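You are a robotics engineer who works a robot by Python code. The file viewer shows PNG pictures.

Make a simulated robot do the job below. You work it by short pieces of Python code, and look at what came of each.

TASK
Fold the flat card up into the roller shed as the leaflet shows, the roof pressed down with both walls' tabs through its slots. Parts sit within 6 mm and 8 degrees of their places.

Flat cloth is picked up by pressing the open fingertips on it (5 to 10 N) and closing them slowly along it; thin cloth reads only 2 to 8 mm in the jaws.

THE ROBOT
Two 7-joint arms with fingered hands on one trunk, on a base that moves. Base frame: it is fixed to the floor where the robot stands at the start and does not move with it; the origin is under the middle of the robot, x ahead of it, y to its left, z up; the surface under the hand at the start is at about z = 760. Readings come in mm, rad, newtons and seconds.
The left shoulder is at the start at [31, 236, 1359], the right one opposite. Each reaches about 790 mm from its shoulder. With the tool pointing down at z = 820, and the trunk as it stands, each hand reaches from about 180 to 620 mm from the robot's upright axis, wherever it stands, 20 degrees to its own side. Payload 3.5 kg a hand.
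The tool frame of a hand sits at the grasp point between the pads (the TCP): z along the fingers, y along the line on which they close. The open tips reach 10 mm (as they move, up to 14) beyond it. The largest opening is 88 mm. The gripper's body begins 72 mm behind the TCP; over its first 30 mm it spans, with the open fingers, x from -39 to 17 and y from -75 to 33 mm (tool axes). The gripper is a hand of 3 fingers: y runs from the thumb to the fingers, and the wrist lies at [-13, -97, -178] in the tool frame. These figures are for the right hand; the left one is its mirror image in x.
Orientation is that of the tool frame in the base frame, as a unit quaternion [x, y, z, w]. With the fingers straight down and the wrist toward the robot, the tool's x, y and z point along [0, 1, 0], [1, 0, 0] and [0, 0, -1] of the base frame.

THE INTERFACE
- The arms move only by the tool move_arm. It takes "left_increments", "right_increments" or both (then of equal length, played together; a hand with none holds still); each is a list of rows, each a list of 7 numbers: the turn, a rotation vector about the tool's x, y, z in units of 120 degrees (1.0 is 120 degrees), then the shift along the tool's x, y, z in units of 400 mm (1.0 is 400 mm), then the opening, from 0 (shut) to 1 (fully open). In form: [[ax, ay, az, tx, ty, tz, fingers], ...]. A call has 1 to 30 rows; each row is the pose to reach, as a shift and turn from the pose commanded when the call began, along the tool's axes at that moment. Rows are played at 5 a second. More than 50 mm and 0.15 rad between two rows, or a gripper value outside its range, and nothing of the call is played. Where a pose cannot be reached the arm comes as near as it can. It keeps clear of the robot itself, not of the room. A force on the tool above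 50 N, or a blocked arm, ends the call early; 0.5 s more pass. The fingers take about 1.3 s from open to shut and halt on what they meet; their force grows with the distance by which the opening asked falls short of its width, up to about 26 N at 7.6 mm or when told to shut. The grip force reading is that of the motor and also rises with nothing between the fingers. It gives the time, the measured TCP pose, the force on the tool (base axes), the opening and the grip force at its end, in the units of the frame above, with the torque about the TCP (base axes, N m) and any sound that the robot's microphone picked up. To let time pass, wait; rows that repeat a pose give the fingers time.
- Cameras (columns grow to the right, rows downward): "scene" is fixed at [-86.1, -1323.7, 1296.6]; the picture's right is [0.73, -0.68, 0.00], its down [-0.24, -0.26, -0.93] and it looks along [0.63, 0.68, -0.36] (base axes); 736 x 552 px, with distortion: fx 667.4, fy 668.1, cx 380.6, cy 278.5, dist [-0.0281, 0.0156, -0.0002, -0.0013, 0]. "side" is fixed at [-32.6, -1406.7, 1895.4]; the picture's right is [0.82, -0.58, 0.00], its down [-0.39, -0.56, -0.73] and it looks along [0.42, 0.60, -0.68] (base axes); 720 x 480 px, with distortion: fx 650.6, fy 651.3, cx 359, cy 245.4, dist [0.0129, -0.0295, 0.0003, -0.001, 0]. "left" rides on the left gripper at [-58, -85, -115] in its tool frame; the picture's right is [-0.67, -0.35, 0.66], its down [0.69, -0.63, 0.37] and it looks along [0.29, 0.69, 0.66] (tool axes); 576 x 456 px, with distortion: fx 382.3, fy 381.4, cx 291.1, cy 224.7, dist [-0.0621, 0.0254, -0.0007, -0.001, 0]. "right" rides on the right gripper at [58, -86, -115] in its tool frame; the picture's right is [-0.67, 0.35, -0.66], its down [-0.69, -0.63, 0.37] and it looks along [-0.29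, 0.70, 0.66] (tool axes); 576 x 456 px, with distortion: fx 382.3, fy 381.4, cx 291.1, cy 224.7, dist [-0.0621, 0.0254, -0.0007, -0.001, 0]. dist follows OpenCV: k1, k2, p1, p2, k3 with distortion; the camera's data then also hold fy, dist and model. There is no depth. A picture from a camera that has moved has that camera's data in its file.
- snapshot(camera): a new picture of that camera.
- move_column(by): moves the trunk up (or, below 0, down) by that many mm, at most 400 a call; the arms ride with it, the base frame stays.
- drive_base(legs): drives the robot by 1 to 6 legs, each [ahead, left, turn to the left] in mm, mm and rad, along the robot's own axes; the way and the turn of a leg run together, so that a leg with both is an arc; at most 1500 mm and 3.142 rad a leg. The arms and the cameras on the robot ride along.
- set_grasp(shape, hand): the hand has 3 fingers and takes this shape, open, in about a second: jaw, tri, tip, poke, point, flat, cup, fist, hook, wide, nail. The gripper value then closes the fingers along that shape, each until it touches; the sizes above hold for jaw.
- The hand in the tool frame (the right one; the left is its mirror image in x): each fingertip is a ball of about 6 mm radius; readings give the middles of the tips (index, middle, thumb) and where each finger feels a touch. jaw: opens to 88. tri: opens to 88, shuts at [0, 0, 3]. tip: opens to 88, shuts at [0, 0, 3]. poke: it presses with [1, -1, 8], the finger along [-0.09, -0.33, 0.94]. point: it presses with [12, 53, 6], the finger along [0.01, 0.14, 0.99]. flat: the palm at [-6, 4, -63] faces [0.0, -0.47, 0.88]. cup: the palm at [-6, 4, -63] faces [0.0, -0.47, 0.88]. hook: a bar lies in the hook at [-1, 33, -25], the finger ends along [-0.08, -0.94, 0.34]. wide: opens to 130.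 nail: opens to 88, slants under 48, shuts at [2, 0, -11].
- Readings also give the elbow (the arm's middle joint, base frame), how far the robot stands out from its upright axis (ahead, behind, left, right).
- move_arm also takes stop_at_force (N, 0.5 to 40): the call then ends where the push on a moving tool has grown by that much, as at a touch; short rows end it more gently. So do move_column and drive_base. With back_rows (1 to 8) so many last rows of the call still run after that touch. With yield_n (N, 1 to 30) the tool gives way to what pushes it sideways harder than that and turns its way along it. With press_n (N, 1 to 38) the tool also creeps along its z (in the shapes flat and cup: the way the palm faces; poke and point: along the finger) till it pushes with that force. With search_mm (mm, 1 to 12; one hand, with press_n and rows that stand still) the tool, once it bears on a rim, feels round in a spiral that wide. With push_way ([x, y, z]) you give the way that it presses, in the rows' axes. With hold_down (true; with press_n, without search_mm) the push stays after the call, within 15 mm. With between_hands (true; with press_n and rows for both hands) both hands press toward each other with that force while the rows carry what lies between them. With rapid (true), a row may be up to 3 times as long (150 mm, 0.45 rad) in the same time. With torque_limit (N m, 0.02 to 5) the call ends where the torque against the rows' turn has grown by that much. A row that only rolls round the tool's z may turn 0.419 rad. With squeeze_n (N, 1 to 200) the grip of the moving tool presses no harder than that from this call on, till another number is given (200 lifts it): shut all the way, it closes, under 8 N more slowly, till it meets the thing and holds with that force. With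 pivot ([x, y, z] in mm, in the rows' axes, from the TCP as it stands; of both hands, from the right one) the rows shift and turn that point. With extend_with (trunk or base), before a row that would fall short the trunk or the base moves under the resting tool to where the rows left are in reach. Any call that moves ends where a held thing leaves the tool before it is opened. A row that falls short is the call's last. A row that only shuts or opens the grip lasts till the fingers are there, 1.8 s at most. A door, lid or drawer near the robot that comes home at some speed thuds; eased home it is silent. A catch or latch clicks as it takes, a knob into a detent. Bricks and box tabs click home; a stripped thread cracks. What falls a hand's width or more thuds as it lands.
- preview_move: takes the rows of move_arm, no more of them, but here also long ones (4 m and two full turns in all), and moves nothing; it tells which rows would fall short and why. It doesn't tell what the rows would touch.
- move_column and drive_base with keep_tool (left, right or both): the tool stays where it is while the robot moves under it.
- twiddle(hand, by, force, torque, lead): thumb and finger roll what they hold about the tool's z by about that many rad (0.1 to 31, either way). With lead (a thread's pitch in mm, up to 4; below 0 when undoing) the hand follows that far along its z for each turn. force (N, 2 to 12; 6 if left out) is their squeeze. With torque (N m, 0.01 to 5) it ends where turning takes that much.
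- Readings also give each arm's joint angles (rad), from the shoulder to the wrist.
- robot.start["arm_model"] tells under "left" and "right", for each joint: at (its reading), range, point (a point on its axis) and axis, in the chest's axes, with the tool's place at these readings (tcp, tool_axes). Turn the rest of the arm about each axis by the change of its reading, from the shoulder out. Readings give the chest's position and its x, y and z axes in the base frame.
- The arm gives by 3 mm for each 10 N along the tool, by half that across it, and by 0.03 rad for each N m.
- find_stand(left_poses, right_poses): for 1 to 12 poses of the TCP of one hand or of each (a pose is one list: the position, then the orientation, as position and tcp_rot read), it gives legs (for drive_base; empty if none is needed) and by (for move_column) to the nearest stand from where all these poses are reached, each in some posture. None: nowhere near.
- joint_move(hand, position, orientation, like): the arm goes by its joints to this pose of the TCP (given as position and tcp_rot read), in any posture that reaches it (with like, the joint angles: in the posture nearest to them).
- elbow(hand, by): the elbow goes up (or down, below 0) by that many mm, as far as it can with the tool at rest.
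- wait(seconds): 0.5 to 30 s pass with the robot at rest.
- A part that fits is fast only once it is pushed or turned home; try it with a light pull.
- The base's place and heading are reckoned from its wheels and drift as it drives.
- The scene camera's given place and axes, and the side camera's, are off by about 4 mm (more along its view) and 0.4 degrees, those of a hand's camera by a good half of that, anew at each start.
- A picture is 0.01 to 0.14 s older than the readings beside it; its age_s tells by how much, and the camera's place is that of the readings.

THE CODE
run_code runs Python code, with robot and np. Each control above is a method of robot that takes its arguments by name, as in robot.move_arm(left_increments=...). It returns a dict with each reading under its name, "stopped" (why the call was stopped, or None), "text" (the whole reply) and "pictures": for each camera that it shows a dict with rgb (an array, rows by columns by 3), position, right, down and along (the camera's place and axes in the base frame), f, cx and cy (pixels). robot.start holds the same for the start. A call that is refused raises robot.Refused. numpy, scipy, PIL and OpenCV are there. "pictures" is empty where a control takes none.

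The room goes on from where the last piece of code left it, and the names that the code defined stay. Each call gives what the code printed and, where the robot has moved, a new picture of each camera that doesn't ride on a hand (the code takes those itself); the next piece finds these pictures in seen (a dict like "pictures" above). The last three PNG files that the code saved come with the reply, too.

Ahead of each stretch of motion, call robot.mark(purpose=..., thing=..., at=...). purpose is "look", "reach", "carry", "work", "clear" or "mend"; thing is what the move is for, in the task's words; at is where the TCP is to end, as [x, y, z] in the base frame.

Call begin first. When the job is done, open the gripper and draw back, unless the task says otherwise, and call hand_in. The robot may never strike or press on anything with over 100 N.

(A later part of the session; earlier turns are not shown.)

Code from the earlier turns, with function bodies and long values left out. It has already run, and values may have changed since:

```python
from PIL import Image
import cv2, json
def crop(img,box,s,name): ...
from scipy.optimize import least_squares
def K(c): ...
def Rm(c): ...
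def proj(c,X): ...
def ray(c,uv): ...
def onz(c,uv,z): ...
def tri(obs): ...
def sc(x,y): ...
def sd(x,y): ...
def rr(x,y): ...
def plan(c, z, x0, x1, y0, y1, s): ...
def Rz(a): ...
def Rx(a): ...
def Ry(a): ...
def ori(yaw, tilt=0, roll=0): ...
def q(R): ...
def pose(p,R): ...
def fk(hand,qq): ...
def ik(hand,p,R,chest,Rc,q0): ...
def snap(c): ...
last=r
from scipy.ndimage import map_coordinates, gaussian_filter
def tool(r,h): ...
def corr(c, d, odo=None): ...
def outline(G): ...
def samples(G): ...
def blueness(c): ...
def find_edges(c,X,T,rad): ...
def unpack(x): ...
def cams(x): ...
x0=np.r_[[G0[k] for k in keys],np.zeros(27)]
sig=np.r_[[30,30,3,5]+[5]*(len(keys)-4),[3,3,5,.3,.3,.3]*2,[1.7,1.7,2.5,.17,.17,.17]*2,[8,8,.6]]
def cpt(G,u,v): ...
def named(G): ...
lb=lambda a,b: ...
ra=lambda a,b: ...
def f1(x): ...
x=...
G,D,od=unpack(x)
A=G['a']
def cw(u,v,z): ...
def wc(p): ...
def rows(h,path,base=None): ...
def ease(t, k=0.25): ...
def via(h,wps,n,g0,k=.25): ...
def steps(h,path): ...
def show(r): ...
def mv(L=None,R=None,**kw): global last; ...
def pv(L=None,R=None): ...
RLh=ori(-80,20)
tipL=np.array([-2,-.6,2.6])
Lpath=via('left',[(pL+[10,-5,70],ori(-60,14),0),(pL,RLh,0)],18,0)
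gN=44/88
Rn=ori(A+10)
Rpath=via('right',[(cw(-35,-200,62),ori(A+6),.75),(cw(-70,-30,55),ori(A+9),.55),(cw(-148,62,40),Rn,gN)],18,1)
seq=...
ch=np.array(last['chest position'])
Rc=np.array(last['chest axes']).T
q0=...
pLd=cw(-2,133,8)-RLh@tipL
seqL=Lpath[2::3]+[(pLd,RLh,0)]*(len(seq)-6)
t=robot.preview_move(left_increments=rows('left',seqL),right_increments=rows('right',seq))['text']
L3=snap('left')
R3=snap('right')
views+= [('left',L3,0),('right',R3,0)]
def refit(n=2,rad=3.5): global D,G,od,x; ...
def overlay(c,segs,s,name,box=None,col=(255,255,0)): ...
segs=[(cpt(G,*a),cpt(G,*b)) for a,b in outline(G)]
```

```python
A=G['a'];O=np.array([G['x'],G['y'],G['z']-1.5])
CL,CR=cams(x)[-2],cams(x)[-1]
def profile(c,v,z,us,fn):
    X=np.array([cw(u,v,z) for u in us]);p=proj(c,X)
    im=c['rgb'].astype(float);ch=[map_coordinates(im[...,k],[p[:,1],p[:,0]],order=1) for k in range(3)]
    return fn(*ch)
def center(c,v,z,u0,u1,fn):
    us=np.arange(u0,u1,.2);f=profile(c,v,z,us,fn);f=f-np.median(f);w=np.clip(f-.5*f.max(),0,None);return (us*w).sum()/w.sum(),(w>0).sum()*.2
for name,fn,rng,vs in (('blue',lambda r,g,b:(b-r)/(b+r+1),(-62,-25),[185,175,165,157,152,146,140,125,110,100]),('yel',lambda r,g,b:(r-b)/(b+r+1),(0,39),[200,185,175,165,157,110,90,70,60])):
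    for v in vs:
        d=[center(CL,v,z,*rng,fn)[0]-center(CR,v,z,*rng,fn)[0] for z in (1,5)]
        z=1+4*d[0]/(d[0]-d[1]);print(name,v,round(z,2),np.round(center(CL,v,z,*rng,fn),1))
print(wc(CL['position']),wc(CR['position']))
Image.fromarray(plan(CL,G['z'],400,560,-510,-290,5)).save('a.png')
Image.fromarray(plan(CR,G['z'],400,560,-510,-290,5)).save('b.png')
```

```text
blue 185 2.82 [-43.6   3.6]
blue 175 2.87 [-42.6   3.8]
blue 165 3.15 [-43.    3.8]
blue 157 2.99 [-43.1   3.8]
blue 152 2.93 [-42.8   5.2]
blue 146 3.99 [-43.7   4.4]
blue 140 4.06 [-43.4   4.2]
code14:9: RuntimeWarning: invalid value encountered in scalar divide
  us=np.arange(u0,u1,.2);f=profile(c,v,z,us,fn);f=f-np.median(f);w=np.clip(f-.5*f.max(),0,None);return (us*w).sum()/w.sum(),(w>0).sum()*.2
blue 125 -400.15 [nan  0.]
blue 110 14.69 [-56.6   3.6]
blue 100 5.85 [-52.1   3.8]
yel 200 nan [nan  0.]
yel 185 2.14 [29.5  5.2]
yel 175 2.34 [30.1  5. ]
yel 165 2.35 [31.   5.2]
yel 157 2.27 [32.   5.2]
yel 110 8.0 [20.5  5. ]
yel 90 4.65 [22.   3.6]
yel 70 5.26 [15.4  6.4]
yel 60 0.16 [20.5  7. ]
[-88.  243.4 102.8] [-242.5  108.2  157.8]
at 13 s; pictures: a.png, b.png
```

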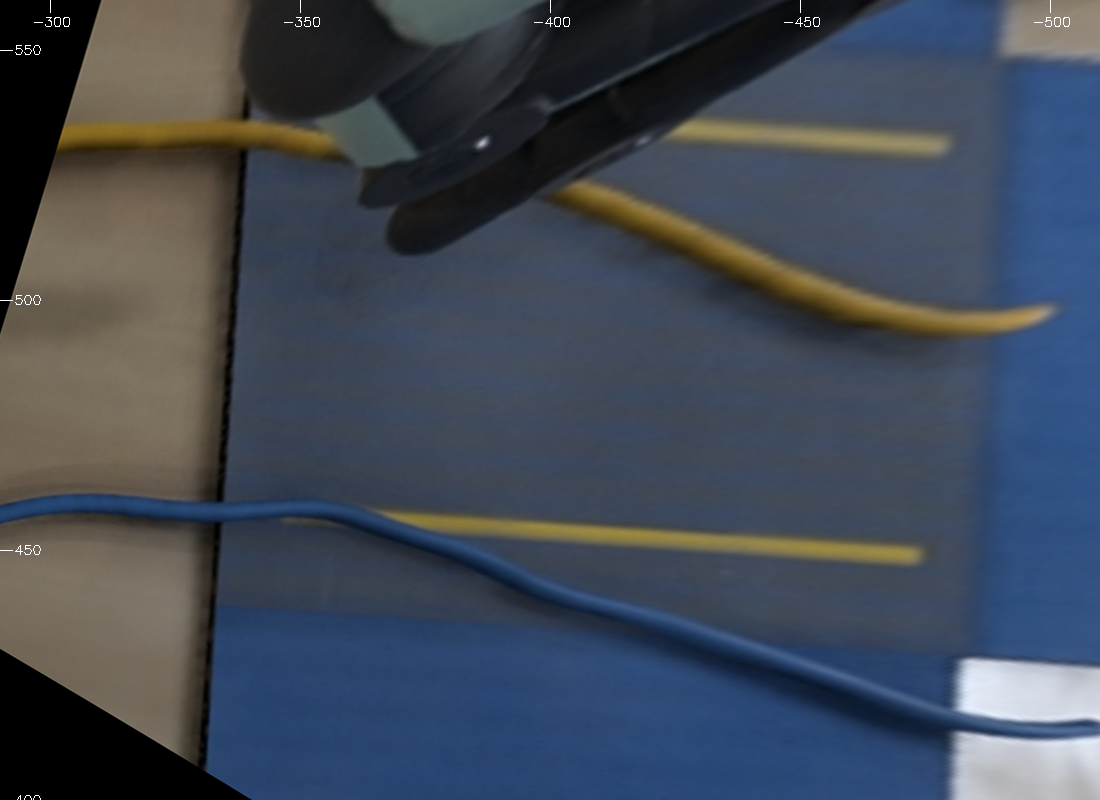

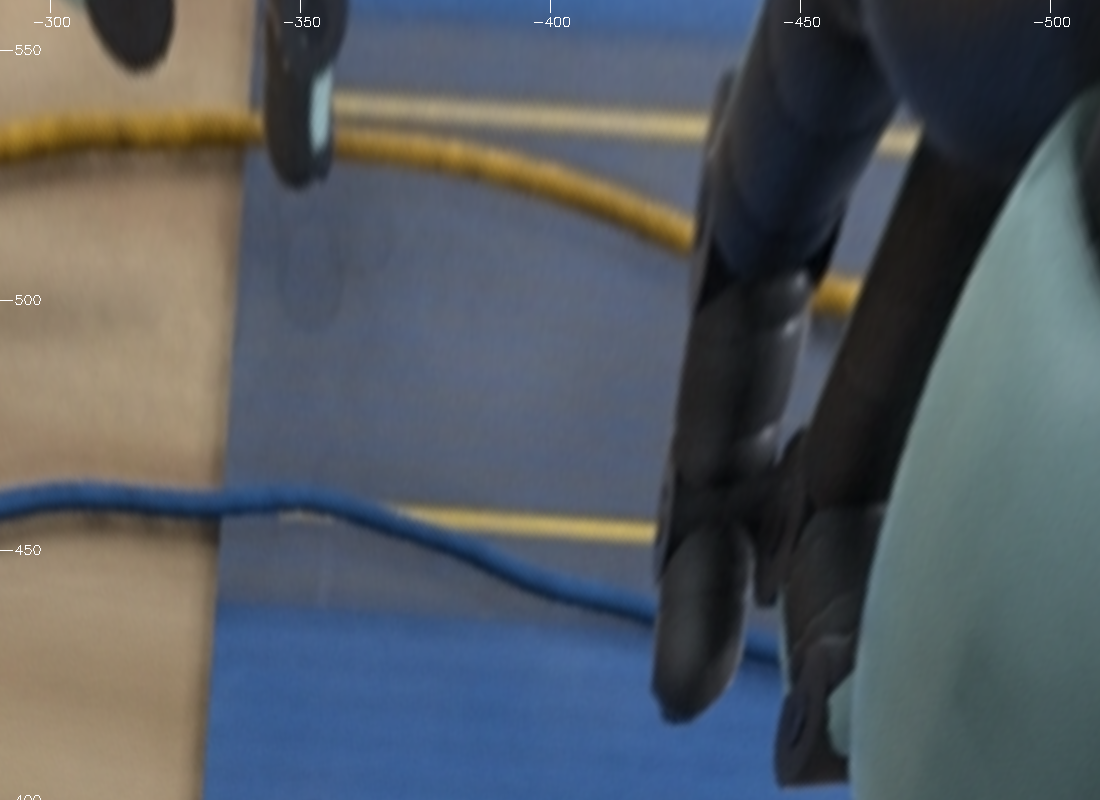

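```python
robot.mark(purpose="work",thing="floor of the card (hold it down)",at=cw(-1,135,10).tolist())
p,R=tool(last,'left')
mv(L=[(p+[0,0,-d],R,0) for d in (4,8,11,12,12,12,12,12)],press_n=7,hold_down=True)
p,R=tool(last,'left');print('tip',wc(p+R@np.array(last['left_fingertips'][0])),last['text'])
# thumb's last joint in the tool frame
p,R=tool(last,'right')
for uv,xx in (((573,940),9),((622,845),1),((745,585),1),((770,678),-1)):
    d=R.T@ray(CR,np.array(uv)/2.4-.5)[0];c0=R.T@(CR['position']-p);print(c0+d*(xx-c0[0])/d[0])
```

```text
t 15.1 stopped None
left card [  2.5 138.2  10. ] F [-0.1, 2.4, 6.7] T [0.0, 0.03, -0.02] w 0.0 0.0 [[-1.3, 0.7, 2.4], [6.8, -1.9, -39.2], [-5.1, -2.1, -34.6]] elbow [397.7, -6.5, 1103.4]
right card [-147.9   64.9   39.4] F [-0.1, -0.1, 0.7] T [0.02, -0.02, 0.04] w 43.4 0.0 [[1.1, 28.5, -9.5], [-8.1, -3.1, -40.1], [1.1, -29.2, -11.4]] elbow [243.2, -705.3, 876.8]
left_mean force: [-1.09, 1.84, 8.64]
left_still pressing with: 7
left_touch: [[-4.1, 2.8, 9.2], -, -]
left_joint angles: [1.386, 0.836, -1.909, 1.696, 0.707, 0.208, 0.412]
right_mean force: [0.05, 0.05, -0.23]
right_joint angles: [0.501, 0.403, -1.218, 2.346, 0.733, -2.391, 2.136]
left joints allow a turn about the tool's z of: [3.142, -2.094]
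tip [  1.6 136.4   8. ] t: 15.1
left_position: [501.3, -348.7, 769.6]
left_tcp_rot: [0.981, 0.088, 0.017, 0.175]
left_wrist_force: [-0.1, 2.4, 6.7]
left_mean force: [-1.09, 1.84, 8.64]
left_still pressing with: 7
left_wrist_torque: [0.0, 0.03, -0.02]
left_grip_width: 0.0
left_grip_force: 0.0
left_shape: poke
left_fingertips: [[-1.3, 0.7, 2.4], [6.8, -1.9, -39.2], [-5.1, -2.1, -34.6]]
left_touch: [[-4.1, 2.8, 9.2], -, -]
left_joint angles: [1.386, 0.836, -1.909, 1.696, 0.707, 0.208, 0.412]
left_elbow: [397.7, -6.5, 1103.4]
right_position: [346.2, -411.7, 799.0]
right_tcp_rot: [0.667, 0.745, 0.0, 0.001]
right_wrist_force: [-0.1, -0.1, 0.7]
right_mean force: [0.05, 0.05, -0.23]
right_wrist_torque: [0.02, -0.02, 0.04]
right_grip_width: 43.4
right_grip_force: 0.0
right_shape: nail
right_fingertips: [[1.1, 28.5, -9.5], [-8.1, -3.1, -40.1], [1.1, -29.2, -11.4]]
right_joint angles: [0.501, 0.403, -1.218, 2.346, 0.733, -2.391, 2.136]
right_elbow: [243.2, -705.3, 876.8]
left joints allow a turn about the tool's z of: [3.142, -2.094]
trunk travel left (down, up): [-226.0, 228.0]
robot x, y, heading: [67.9, -382.2, 0.005]
stands out: [473.0, 230.0, 455.0, 388.0]
chest position: [78.8, -382.9, 1148.3]
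chest axes: [[0.9901, 0.0002, -0.1407], [-0.0003, 1.0, -0.0007], [0.1407, 0.0007, 0.9901]]
[  9.  -47.7 -26.3]
[  1.  -27.3 -12.4]
[  1.   27.8 -12.1]
[ -1.    0.7 -27.9]
at 15 s; pictures: scene, side
```

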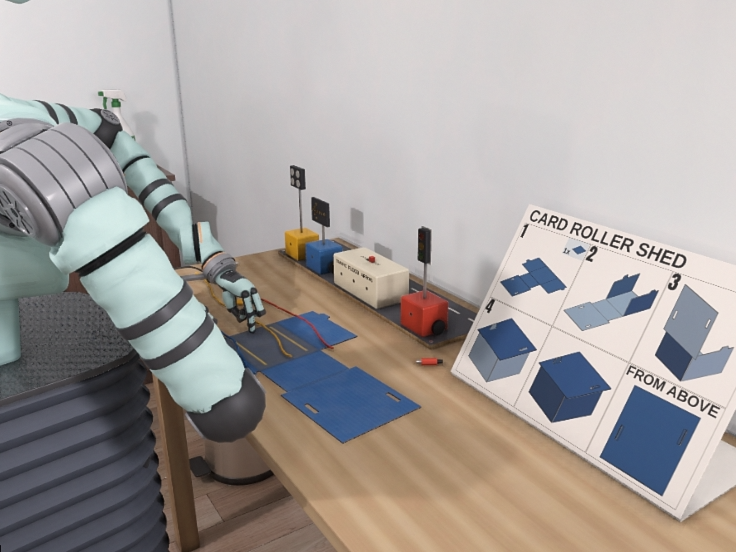

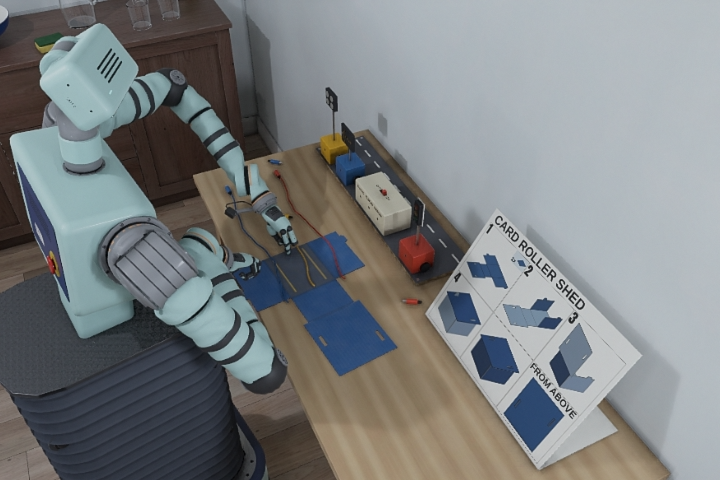

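```python
TH=np.array([1.1,-29.2,-11.4]);IX=np.array([1.1,28.5,-9.5]);Wd=60.1
def nearpt(th,rho,v,off=7):
    t=np.radians(th);return cw(-Wd-rho*np.cos(t)-off*np.sin(t),v,1+rho*np.sin(t)-off*np.cos(t))
def at(tip,X,R,g): return (np.array(X)-R@tip,R,g)
Rh=ori(A+30,19)
dn=via('right',[at(TH,cw(-179,57,22),ori(A+25,14),gN),at(TH,cw(-174,58,-5),Rh,gN)],7,gN)
hook=[at(TH,cw(u,v,z),Rh,gN) for u,v,z in((-169,59,-6),(-163,61,-6),(-157,62,-4))]
keyN=np.array([(0,96,62,19),(10,92,62,18),(25,85,60,15),(40,76,52,12),(60,73,36,8),(80,72,28,5),(120,72,28,0)],float)
def narc(ths):
    out=[]
    for th in ths:
        rho,v,tl=[np.interp(th,keyN[:,0],keyN[:,k]) for k in(1,2,3)]
        out.append(at(TH,nearpt(th,rho,v),ori(A+30,tl),gN))
    return out
full=dn+hook+narc([5,10,16,23,30,40,50,60,70,80,90,100,110])
pv(R=full)
q0=np.array(last['right_joint angles']);ch=np.array(last['chest position']);Rc=np.array(last['chest axes']).T
for p,R,g in full[::2]:
    x_,e,pt=ik('right',p,R,ch,Rc,q0);q0=x_;print(wc(p+R@TH),wc(p+R@IX),np.round(x_,2).tolist(),round(e,1),pt[3],pt[5])
```

```text
[15.922, 0.091]
every row is in reach
right fingertips at the last pose, as now bent (base frame): [[502.0, -432.0, 831.0], [477.0, -453.0, 860.0], [450.0, -456.0, 831.0]]
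[-177.4   60.2   50.1] [-120.8   71.5   49.3] [0.52, 0.44, -1.25, 2.36, 0.7, -2.34, 2.13] 0.0 [ 249.9 -710.1  884.5] [ 248.  -437.3  974.8]
[-179.2   57.9   39.5] [-124.7   75.9   45.3] [0.63, 0.54, -1.43, 2.37, 0.49, -2.12, 2.1] 0.0 [ 276.4 -733.2  908.1] [ 231.7 -453.2  954.8]
[-178.7   57.    18.9] [-128.1   81.5   31.8] [0.74, 0.61, -1.64, 2.33, 0.23, -1.9, 2.1] 0.0 [ 299.1 -746.9  931.2] [ 219.9 -470.8  921.9]
[-174.   58.   -5.] [-126.2   85.6   12. ] [0.79, 0.63, -1.76, 2.25, 0.04, -1.75, 2.14] 0.0 [ 310.1 -749.1  941.5] [ 219.7 -481.2  889.9]
[-163.   61.   -6.] [-115.2   88.6   11. ] [0.82, 0.63, -1.74, 2.23, 0.06, -1.72, 2.14] 0.0 [ 316.5 -747.2  946.1] [ 230.9 -479.   888.9]
[-154.4   62.     2.2] [-106.4   89.7   18.7] [0.84, 0.64, -1.72, 2.24, 0.11, -1.71, 2.12] 0.0 [ 322.9 -747.9  952.5] [ 240.6 -478.   898.1]
[-147.8   61.2   18.9] [-99.5  89.1  33.7] [0.87, 0.66, -1.67, 2.29, 0.2, -1.73, 2.09] 0.0 [ 330.4 -750.2  961.6] [ 250.8 -477.5  918.2]
[-134.6   57.3   35.9] [-85.7  85.6  48.1] [0.93, 0.69, -1.62, 2.33, 0.34, -1.72, 2.06] 0.0 [ 342.4 -754.6  978.6] [ 270.  -479.2  940.6]
[-113.3   44.    53.6] [-63.9  72.6  61.7] [1.01, 0.77, -1.56, 2.35, 0.5, -1.65, 2.01] 0.0 [ 356.4 -767.5 1009.6] [ 299.6 -489.3  965.3]
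[-91.5  32.   66.7] [-41.6  60.8  71.4] [1.09, 0.84, -1.52, 2.34, 0.63, -1.56, 1.94] 0.0 [ 365.6 -778.3 1039. ] [ 329.1 -498.6  984. ]
[-67.1  28.   73. ] [-17.1  56.9  74.9] [1.16, 0.87, -1.5, 2.28, 0.73, -1.46, 1.86] 0.0 [ 373.3 -780.4 1059.6] [ 360.  -500.9  994.2]
[-42.1  28.   71.1] [ 7.9 56.9 70.4] [1.21, 0.87, -1.49, 2.18, 0.81, -1.36, 1.77] 0.0 [ 380.2 -776.5 1071. ] [ 391.4 -499.4  995.5]
at 15 s; pictures: scene, side
```

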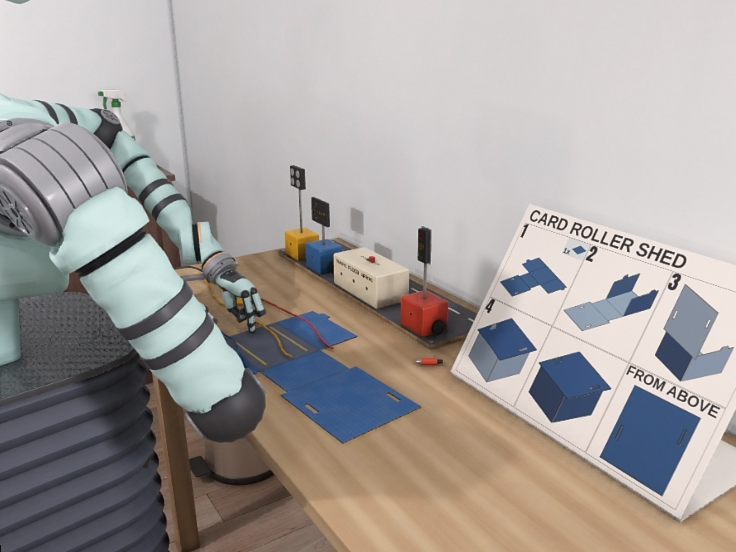

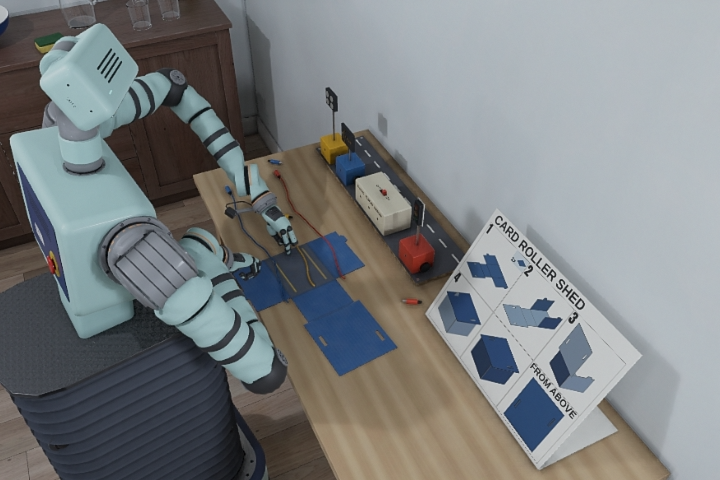

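```python
robot.mark(purpose="reach",thing="near wall's tab",at=dn[-1][0].tolist())
mv(R=dn)
def tips(h='right'):
    p,R=tool(last,h);return [wc(p+R@np.array(t)) for t in last[h+'_fingertips']]
print(tips())
def cam(n):
    return corr(snap(n),D[n],od if n in('scene','side') else None)
R4=cam('right');overlay(R4,segs,2.4,'r.png')
```

```text
t 17.5 stopped None
left card [  3.2 137.6  10.3] F [1.8, -1.3, 6.7] T [0.02, 0.04, -0.02] w 0.0 0.0 [[-4.0, -6.8, -1.1], [6.8, -1.9, -39.2], [-5.1, -2.1, -34.6]] elbow [399.4, -6.7, 1101.0]
right card [-146.   72.   -7.] F [-0.4, -0.1, 0.7] T [-0.02, -0.03, 0.01] w 43.4 0.0 [[1.1, 28.5, -9.5], [-8.1, -3.1, -40.1], [1.1, -29.2, -11.4]] elbow [308.0, -749.5, 939.1]
left_still pressing with: 7
left_touch: [[-7.9, -7.5, 5.0], -, -]
left_joint angles: [1.382, 0.833, -1.908, 1.693, 0.707, 0.206, 0.412]
right_joint angles: [0.785, 0.614, -1.752, 2.246, 0.058, -1.768, 2.14]
right joints allow a turn about the tool's z of: [1.396, -3.142]
[array([-125.8,   84.8,   11.2]), array([-155.8,   57.1,   30. ]), array([-173.8,   57.5,   -5.6])]
at 17 s; pictures: scene, side, r.png
```

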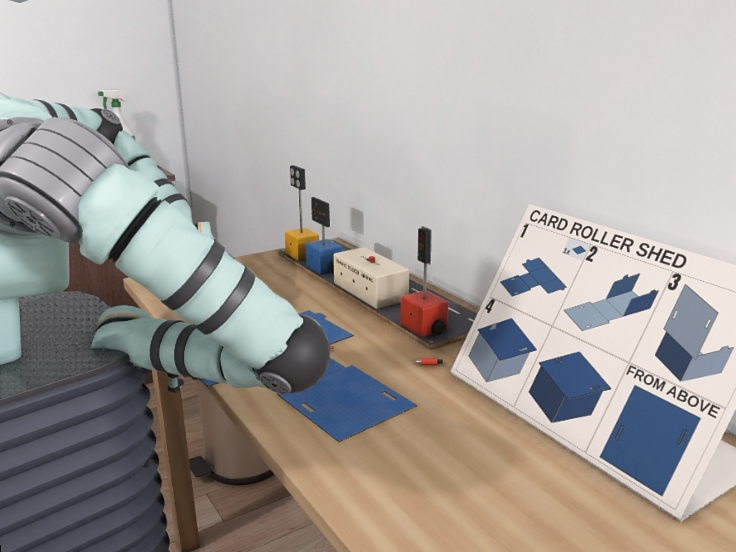

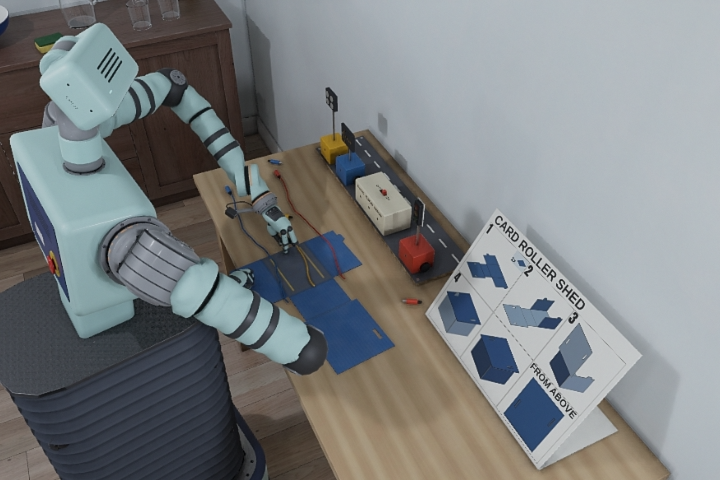

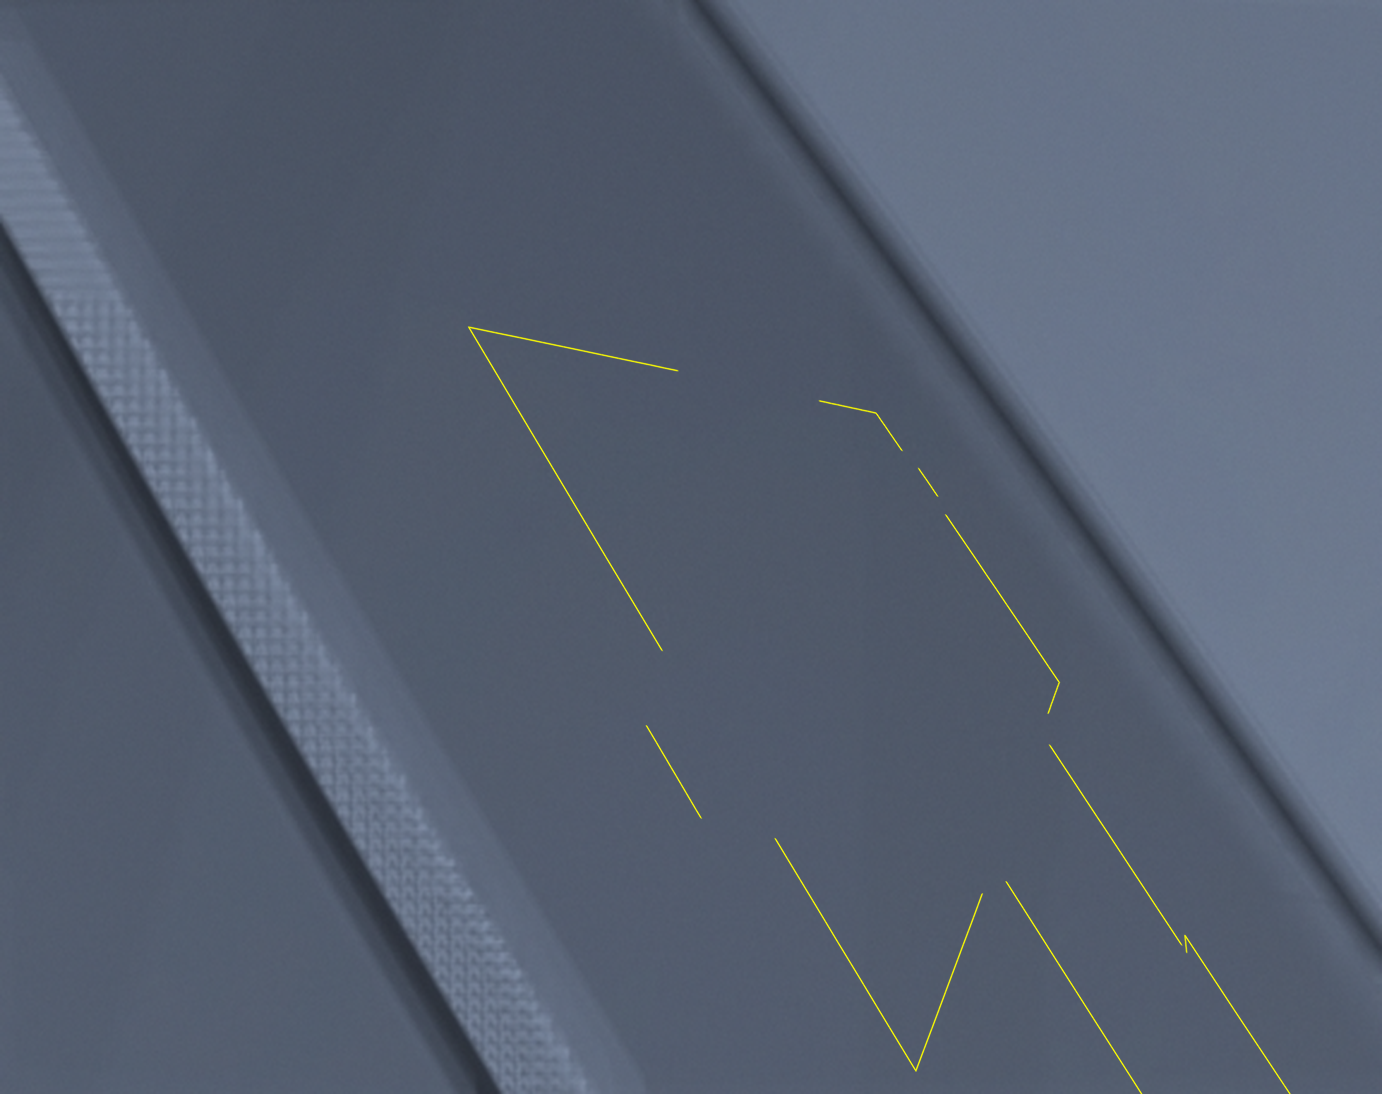

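```python
def fitpose(cs,G_,rads=(10,5,3.5),sel=None):
    G_=dict(G_)
    for rad in rads:
        X,T=samples(G_);EO=[[e for e in find_edges(c,X,T,rad) if sel is None or sel[e[0]]] for c in cs]
        def f(y):
            X,T=samples({**G_,'x':y[0],'y':y[1],'a':y[2]});res=[]
            for c,eo in zip(cs,EO):
                if eo:
                    p=proj(c,X[[e[0] for e in eo]]);res.append(((p-np.array([e[1] for e in eo]))*np.array([e[2] for e in eo])).sum(1)/.5)
            return np.concatenate(res)
        s=least_squares(f,[G_['x'],G_['y'],G_['a']],loss='cauchy');G_.update(x=s.x[0],y=s.x[1],a=s.x[2])
        print([len(e) for e in EO],np.round(s.x,2).tolist(),round(np.median(abs(s.fun))*.5,2))
    return G_
Sc,Sd,L4=cam('scene'),cam('side'),cam('left')
G1=fitpose([Sc,Sd],G)
G1=fitpose([Sc,Sd,L4],G1,(5,3.5))
segs=[(cpt(G1,*a),cpt(G1,*b)) for a,b in outline(G1)]
overlay(L4,segs,2.4,'l.png');overlay(Sd,segs,5,'a.png',(200,180,420,390))
print(tips('left'))
```

```text
[157, 160] [486.82, -479.94, -3.64] 0.07
[159, 160] [486.81, -479.94, -3.65] 0.02
[157, 160] [486.81, -479.94, -3.65] 0.02
[158, 160, 51] [486.63, -479.73, -3.61] 0.07
[158, 162, 48] [486.59, -479.71, -3.61] 0.05
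[array([ -2.3, 143.2,   9. ]), array([  5.9, 154.1,  46.5]), array([ -5.2, 149.8,  42.1])]
at 17 s; pictures: l.png, a.png
```

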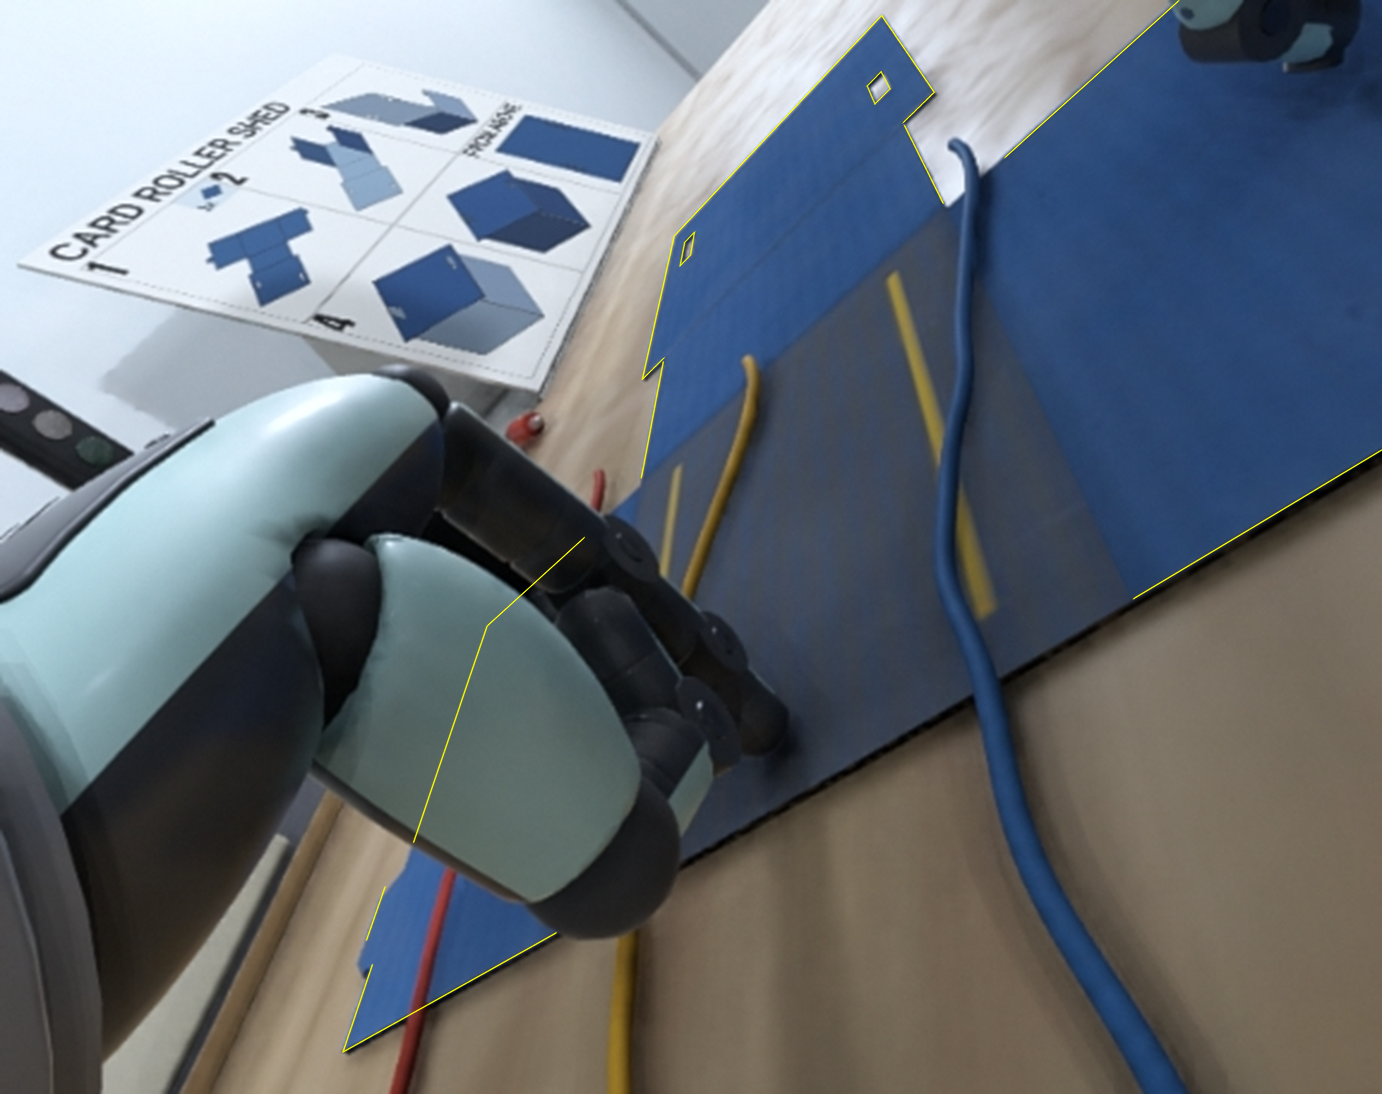

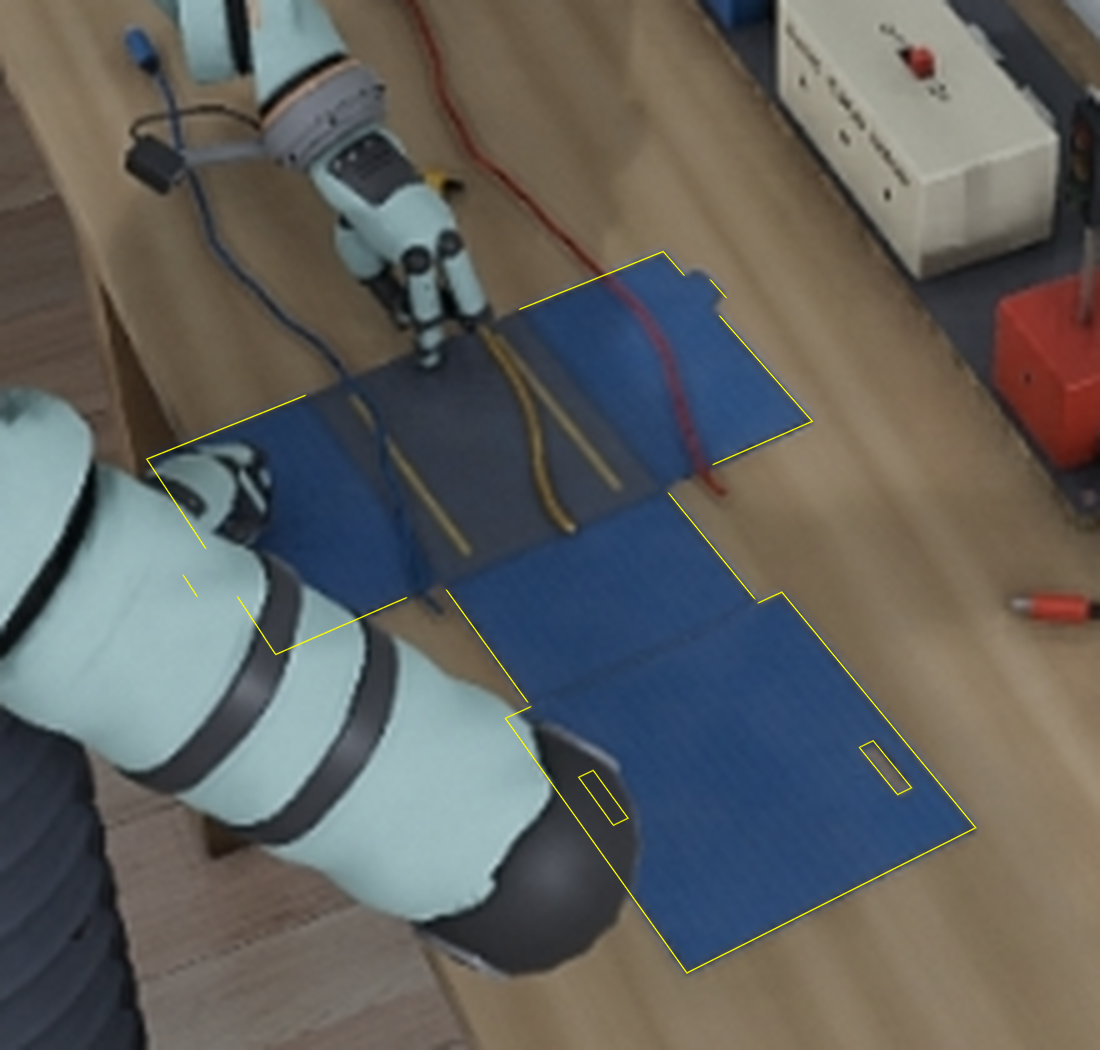

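```python
def setcard(G_):
    global A,O,GC
    GC=dict(G_);A=GC['a'];O=np.array([GC['x'],GC['y'],GC['z']-1.5])
setcard(G1);print(tips())
hook=[at(TH,cw(u,v,z),Rh,gN) for u,v,z in((-169,55,-6),(-165,59,-6),(-160,62,-6),(-156,62,-3))]
path=hook+narc([5,8,11,14,17,20,23,26,29,32])
robot.mark(purpose="work",thing="near wall (fold it up)",at=narc([100])[0][0].tolist())
mv(R=path,stop_at_force=5)
print(tips(),tips('left'))
L5,R5=cam('left'),cam('right')
crop(L5['rgb'],(0,0,576,456),2,'l.png');crop(R5['rgb'],(0,0,576,456),2,'r.png')
```

```text
[array([-122.1,   78.9,   11.2]), array([-152.3,   51.4,   30. ]), array([-170.3,   51.8,   -5.6])]
t 20.8 stopped None
left card [  7.6 131.3  10.1] F [2.1, 2.9, 6.4] T [-0.06, 0.02, 0.01] w 0.0 0.0 [[-1.4, 0.1, 1.7], [6.8, -1.9, -39.2], [-5.2, -3.7, -34.4]] elbow [398.9, -6.1, 1101.5]
right card [-105.6   72.3   35.3] F [-2.9, -0.7, 0.6] T [0.02, 0.01, -0.02] w 42.8 0.1 [[1.1, 28.5, -9.5], [-8.1, -3.1, -40.1], [0.0, -28.6, -11.9]] elbow [341.4, -748.9, 971.3]
left_still pressing with: 7
left_touch: [[-2.6, 3.2, 8.4], -, -]
left_joint angles: [1.382, 0.833, -1.909, 1.689, 0.705, 0.209, 0.412]
right_touch: [-, -, [-5.1, -37.7, -25.3]]
right_joint angles: [0.913, 0.66, -1.59, 2.323, 0.368, -1.745, 2.026]
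right joints allow a turn about the tool's z of: [1.396, -2.967]
[array([-84.3,  86.2,  51.3]), array([-112.4,   59.2,   73.6]), array([-132. ,   56.8,   40.2])] [array([  6.4, 130.4,   8.6]), array([ 10.3, 147.8,  46.3]), array([ -1.3, 144.9,  41.1])]
at 21 s; pictures: scene, side, l.png, r.png
```

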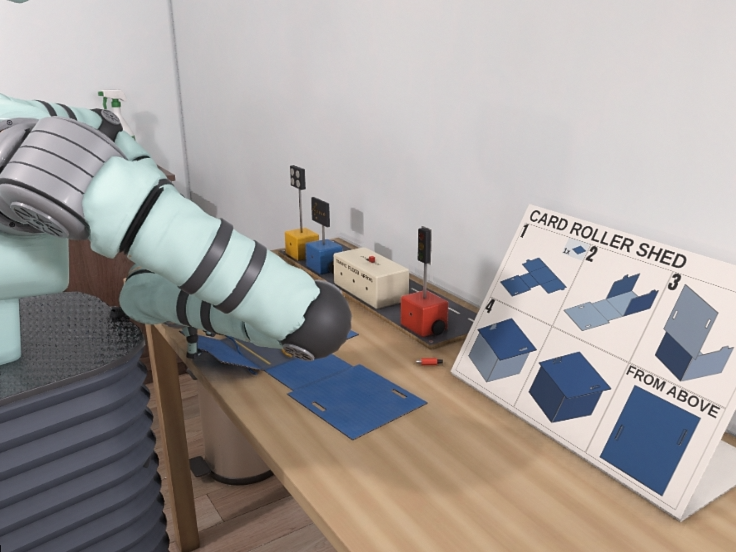

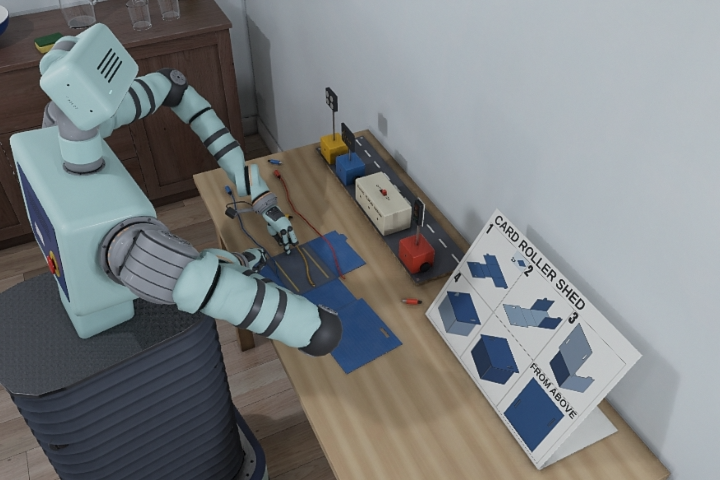

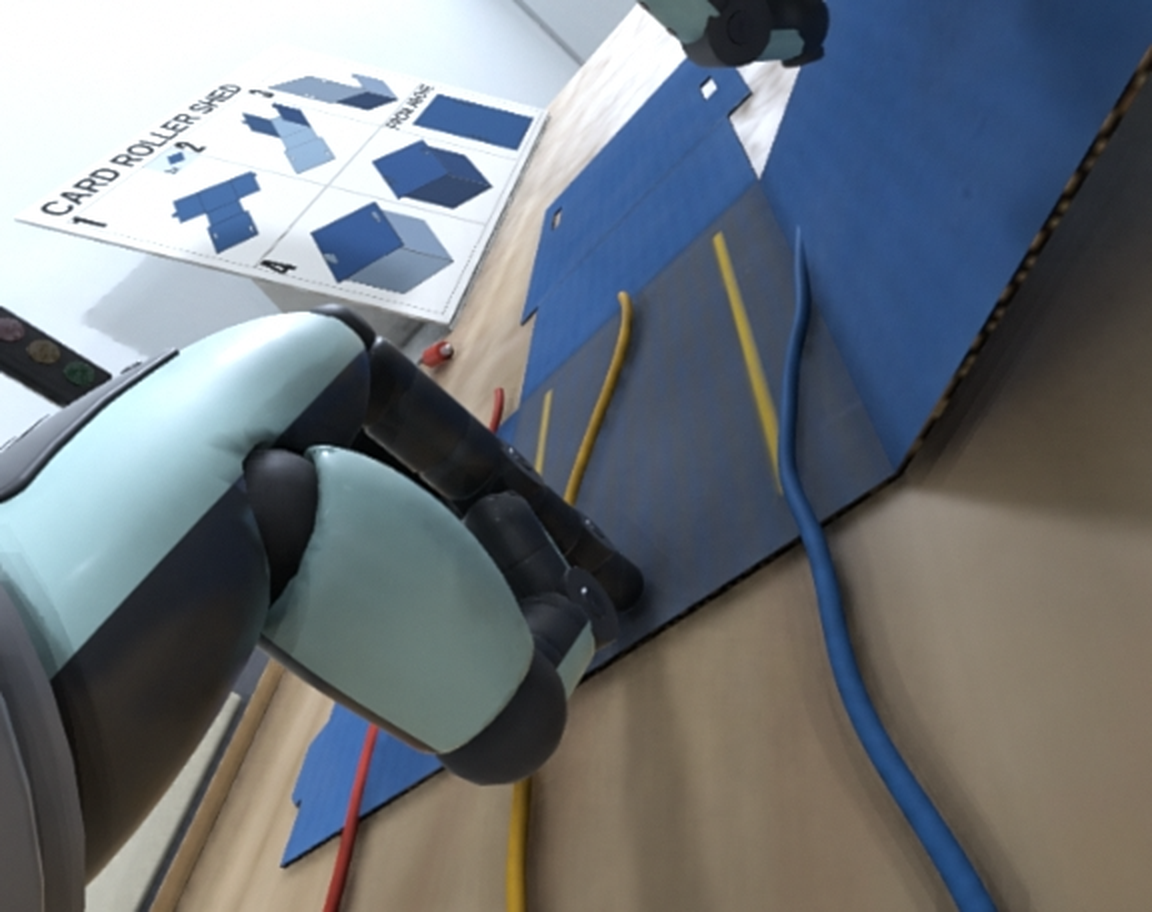

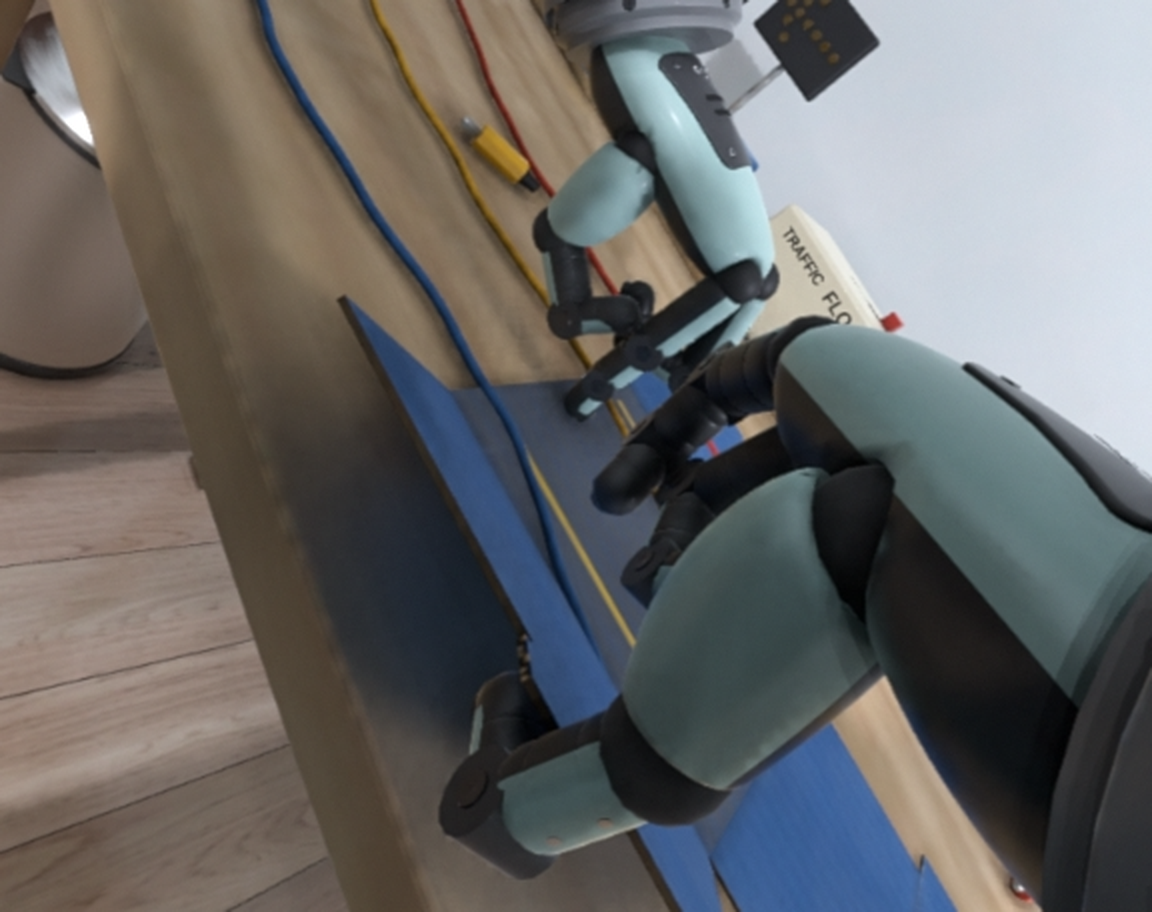

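```python
Sc,Sd=cam('scene'),cam('side')
def flatsel(G_,near=False,far=True,back=True):
    X,T=samples(G_);U=(X-[G_['x'],G_['y'],G_['z']])@Rz(G_['a'])
    isn=(U[:,0]<-G_['W']-1)&(U[:,1]>0);isf=(U[:,0]>G_['W']+1)&(U[:,1]>0);isb=U[:,1]<0
    return (isn&near)|(isf&far)|(isb&back)
G2=fitpose([Sc,Sd],{**GC,'x':GC['x']+12,'a':GC['a']+2},(10,6,3.5),flatsel(GC))
G2=fitpose([Sc,Sd,L5],G2,(5,3.5),flatsel(GC));setcard(G2)
TT=1.5
def wallpt(s,th,rho,v,d=0):
    # s=-1 near, +1 far; d: depth from the inner face
    t=np.radians(th);return cw(s*(GC['W']+rho*np.cos(t)+(d-HD)*np.sin(t)),v,TT-HD+rho*np.sin(t)-(d-HD)*np.cos(t))
HD=0.75
def backpt(tb,u,rho,d=0):
    t=np.radians(tb);return cw(u,-(rho*np.cos(t)+(d-HD)*np.sin(t)),TT-HD+rho*np.sin(t)-(d-HD)*np.cos(t))
def roofpt(tb,tr,u,rho,d=0):
    t=np.radians(tb+tr);return backpt(tb,u,GC['Hb'],HD)+Rz(A)@np.array([0,-(rho*np.cos(t)+(d-HD)*np.sin(t)),rho*np.sin(t)-(d-HD)*np.cos(t)])
def model(tn=0,tf=0,tb=0,tr=0,d=0):
    g=GC;S=[]
    def poly(P_): S.extend(zip(P_[:-1],P_[1:]))
    for s,th,tc,hh in((-1,tn,g['nt'],g['nh']),(1,tf,g['ft'],g['fh'])):
        H=g['H'];poly([wallpt(s,th,r_,v,d) for r_,v in((0,g['g']),(H,g['g']),(H,tc-14),(H+hh,tc-9.5),(H+hh,tc+9.5),(H,tc+14),(H,g['L']),(0,g['L']))])
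    W=g['W'];poly([cw(u,v,TT) for u,v in((-W,0),(W,0),(W,g['L']),(-W,g['L']),(-W,0))])
    poly([backpt(tb,u,r_,d) for u,r_ in((-W,0),(-W,g['Hb']),(W,g['Hb']),(W,0))])
    RW,RL=g['RW'],g['RL'];poly([roofpt(tb,tr,u,r_,d) for u,r_ in((-W,0),(-RW,0),(-RW,RL),(RW,RL),(RW,0),(W,0))])
    for s,vv in((-1,g['ns']),(1,g['fs'])):
        a,b=g['sw']/2,g['sl']/2;poly([roofpt(tb,tr,s*g['su']+i*a,vv+j*b,d) for i,j in((-1,-1),(-1,1),(1,1),(1,-1),(-1,-1))])
    return S
def ang(c,uv,fn,t0):
    s=least_squares(lambda t:proj(c,fn(t[0]))[0]-uv,[t0]);return round(s.x[0],1),s.fun
print(ang(R5,np.array([346,295])/2-.5,lambda t:wallpt(-1,t,GC['H'],GC['L']),35))
print(tips(),tips('left'))
tn=ang(R5,np.array([346,295])/2-.5,lambda t:wallpt(-1,t,GC['H'],GC['L']),35)[0]
overlay(L5,model(tn),2.2,'l.png');overlay(R5,model(tn),2.2,'r.png')
```

```text
[143, 141] [496.05, -487.32, -1.94] 0.07
[144, 137] [496.04, -487.32, -1.96] 0.03
[144, 137] [496.05, -487.32, -1.96] 0.03
[144, 137, 61] [496.26, -487.33, -2.03] 0.04
[144, 137, 59] [496.28, -487.31, -2.04] 0.03
(np.float64(30.1), array([-0.5, -0.9]))
[array([-91.8,  95.7,  51.3]), array([-120.7,   69.5,   73.6]), array([-140.4,   67.7,   40.2])] [array([ -0. , 137.4,   8.6]), array([  4.4, 154.7,  46.3]), array([ -7.3, 152.2,  41.1])]
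at 21 s; pictures: l.png, r.png
```

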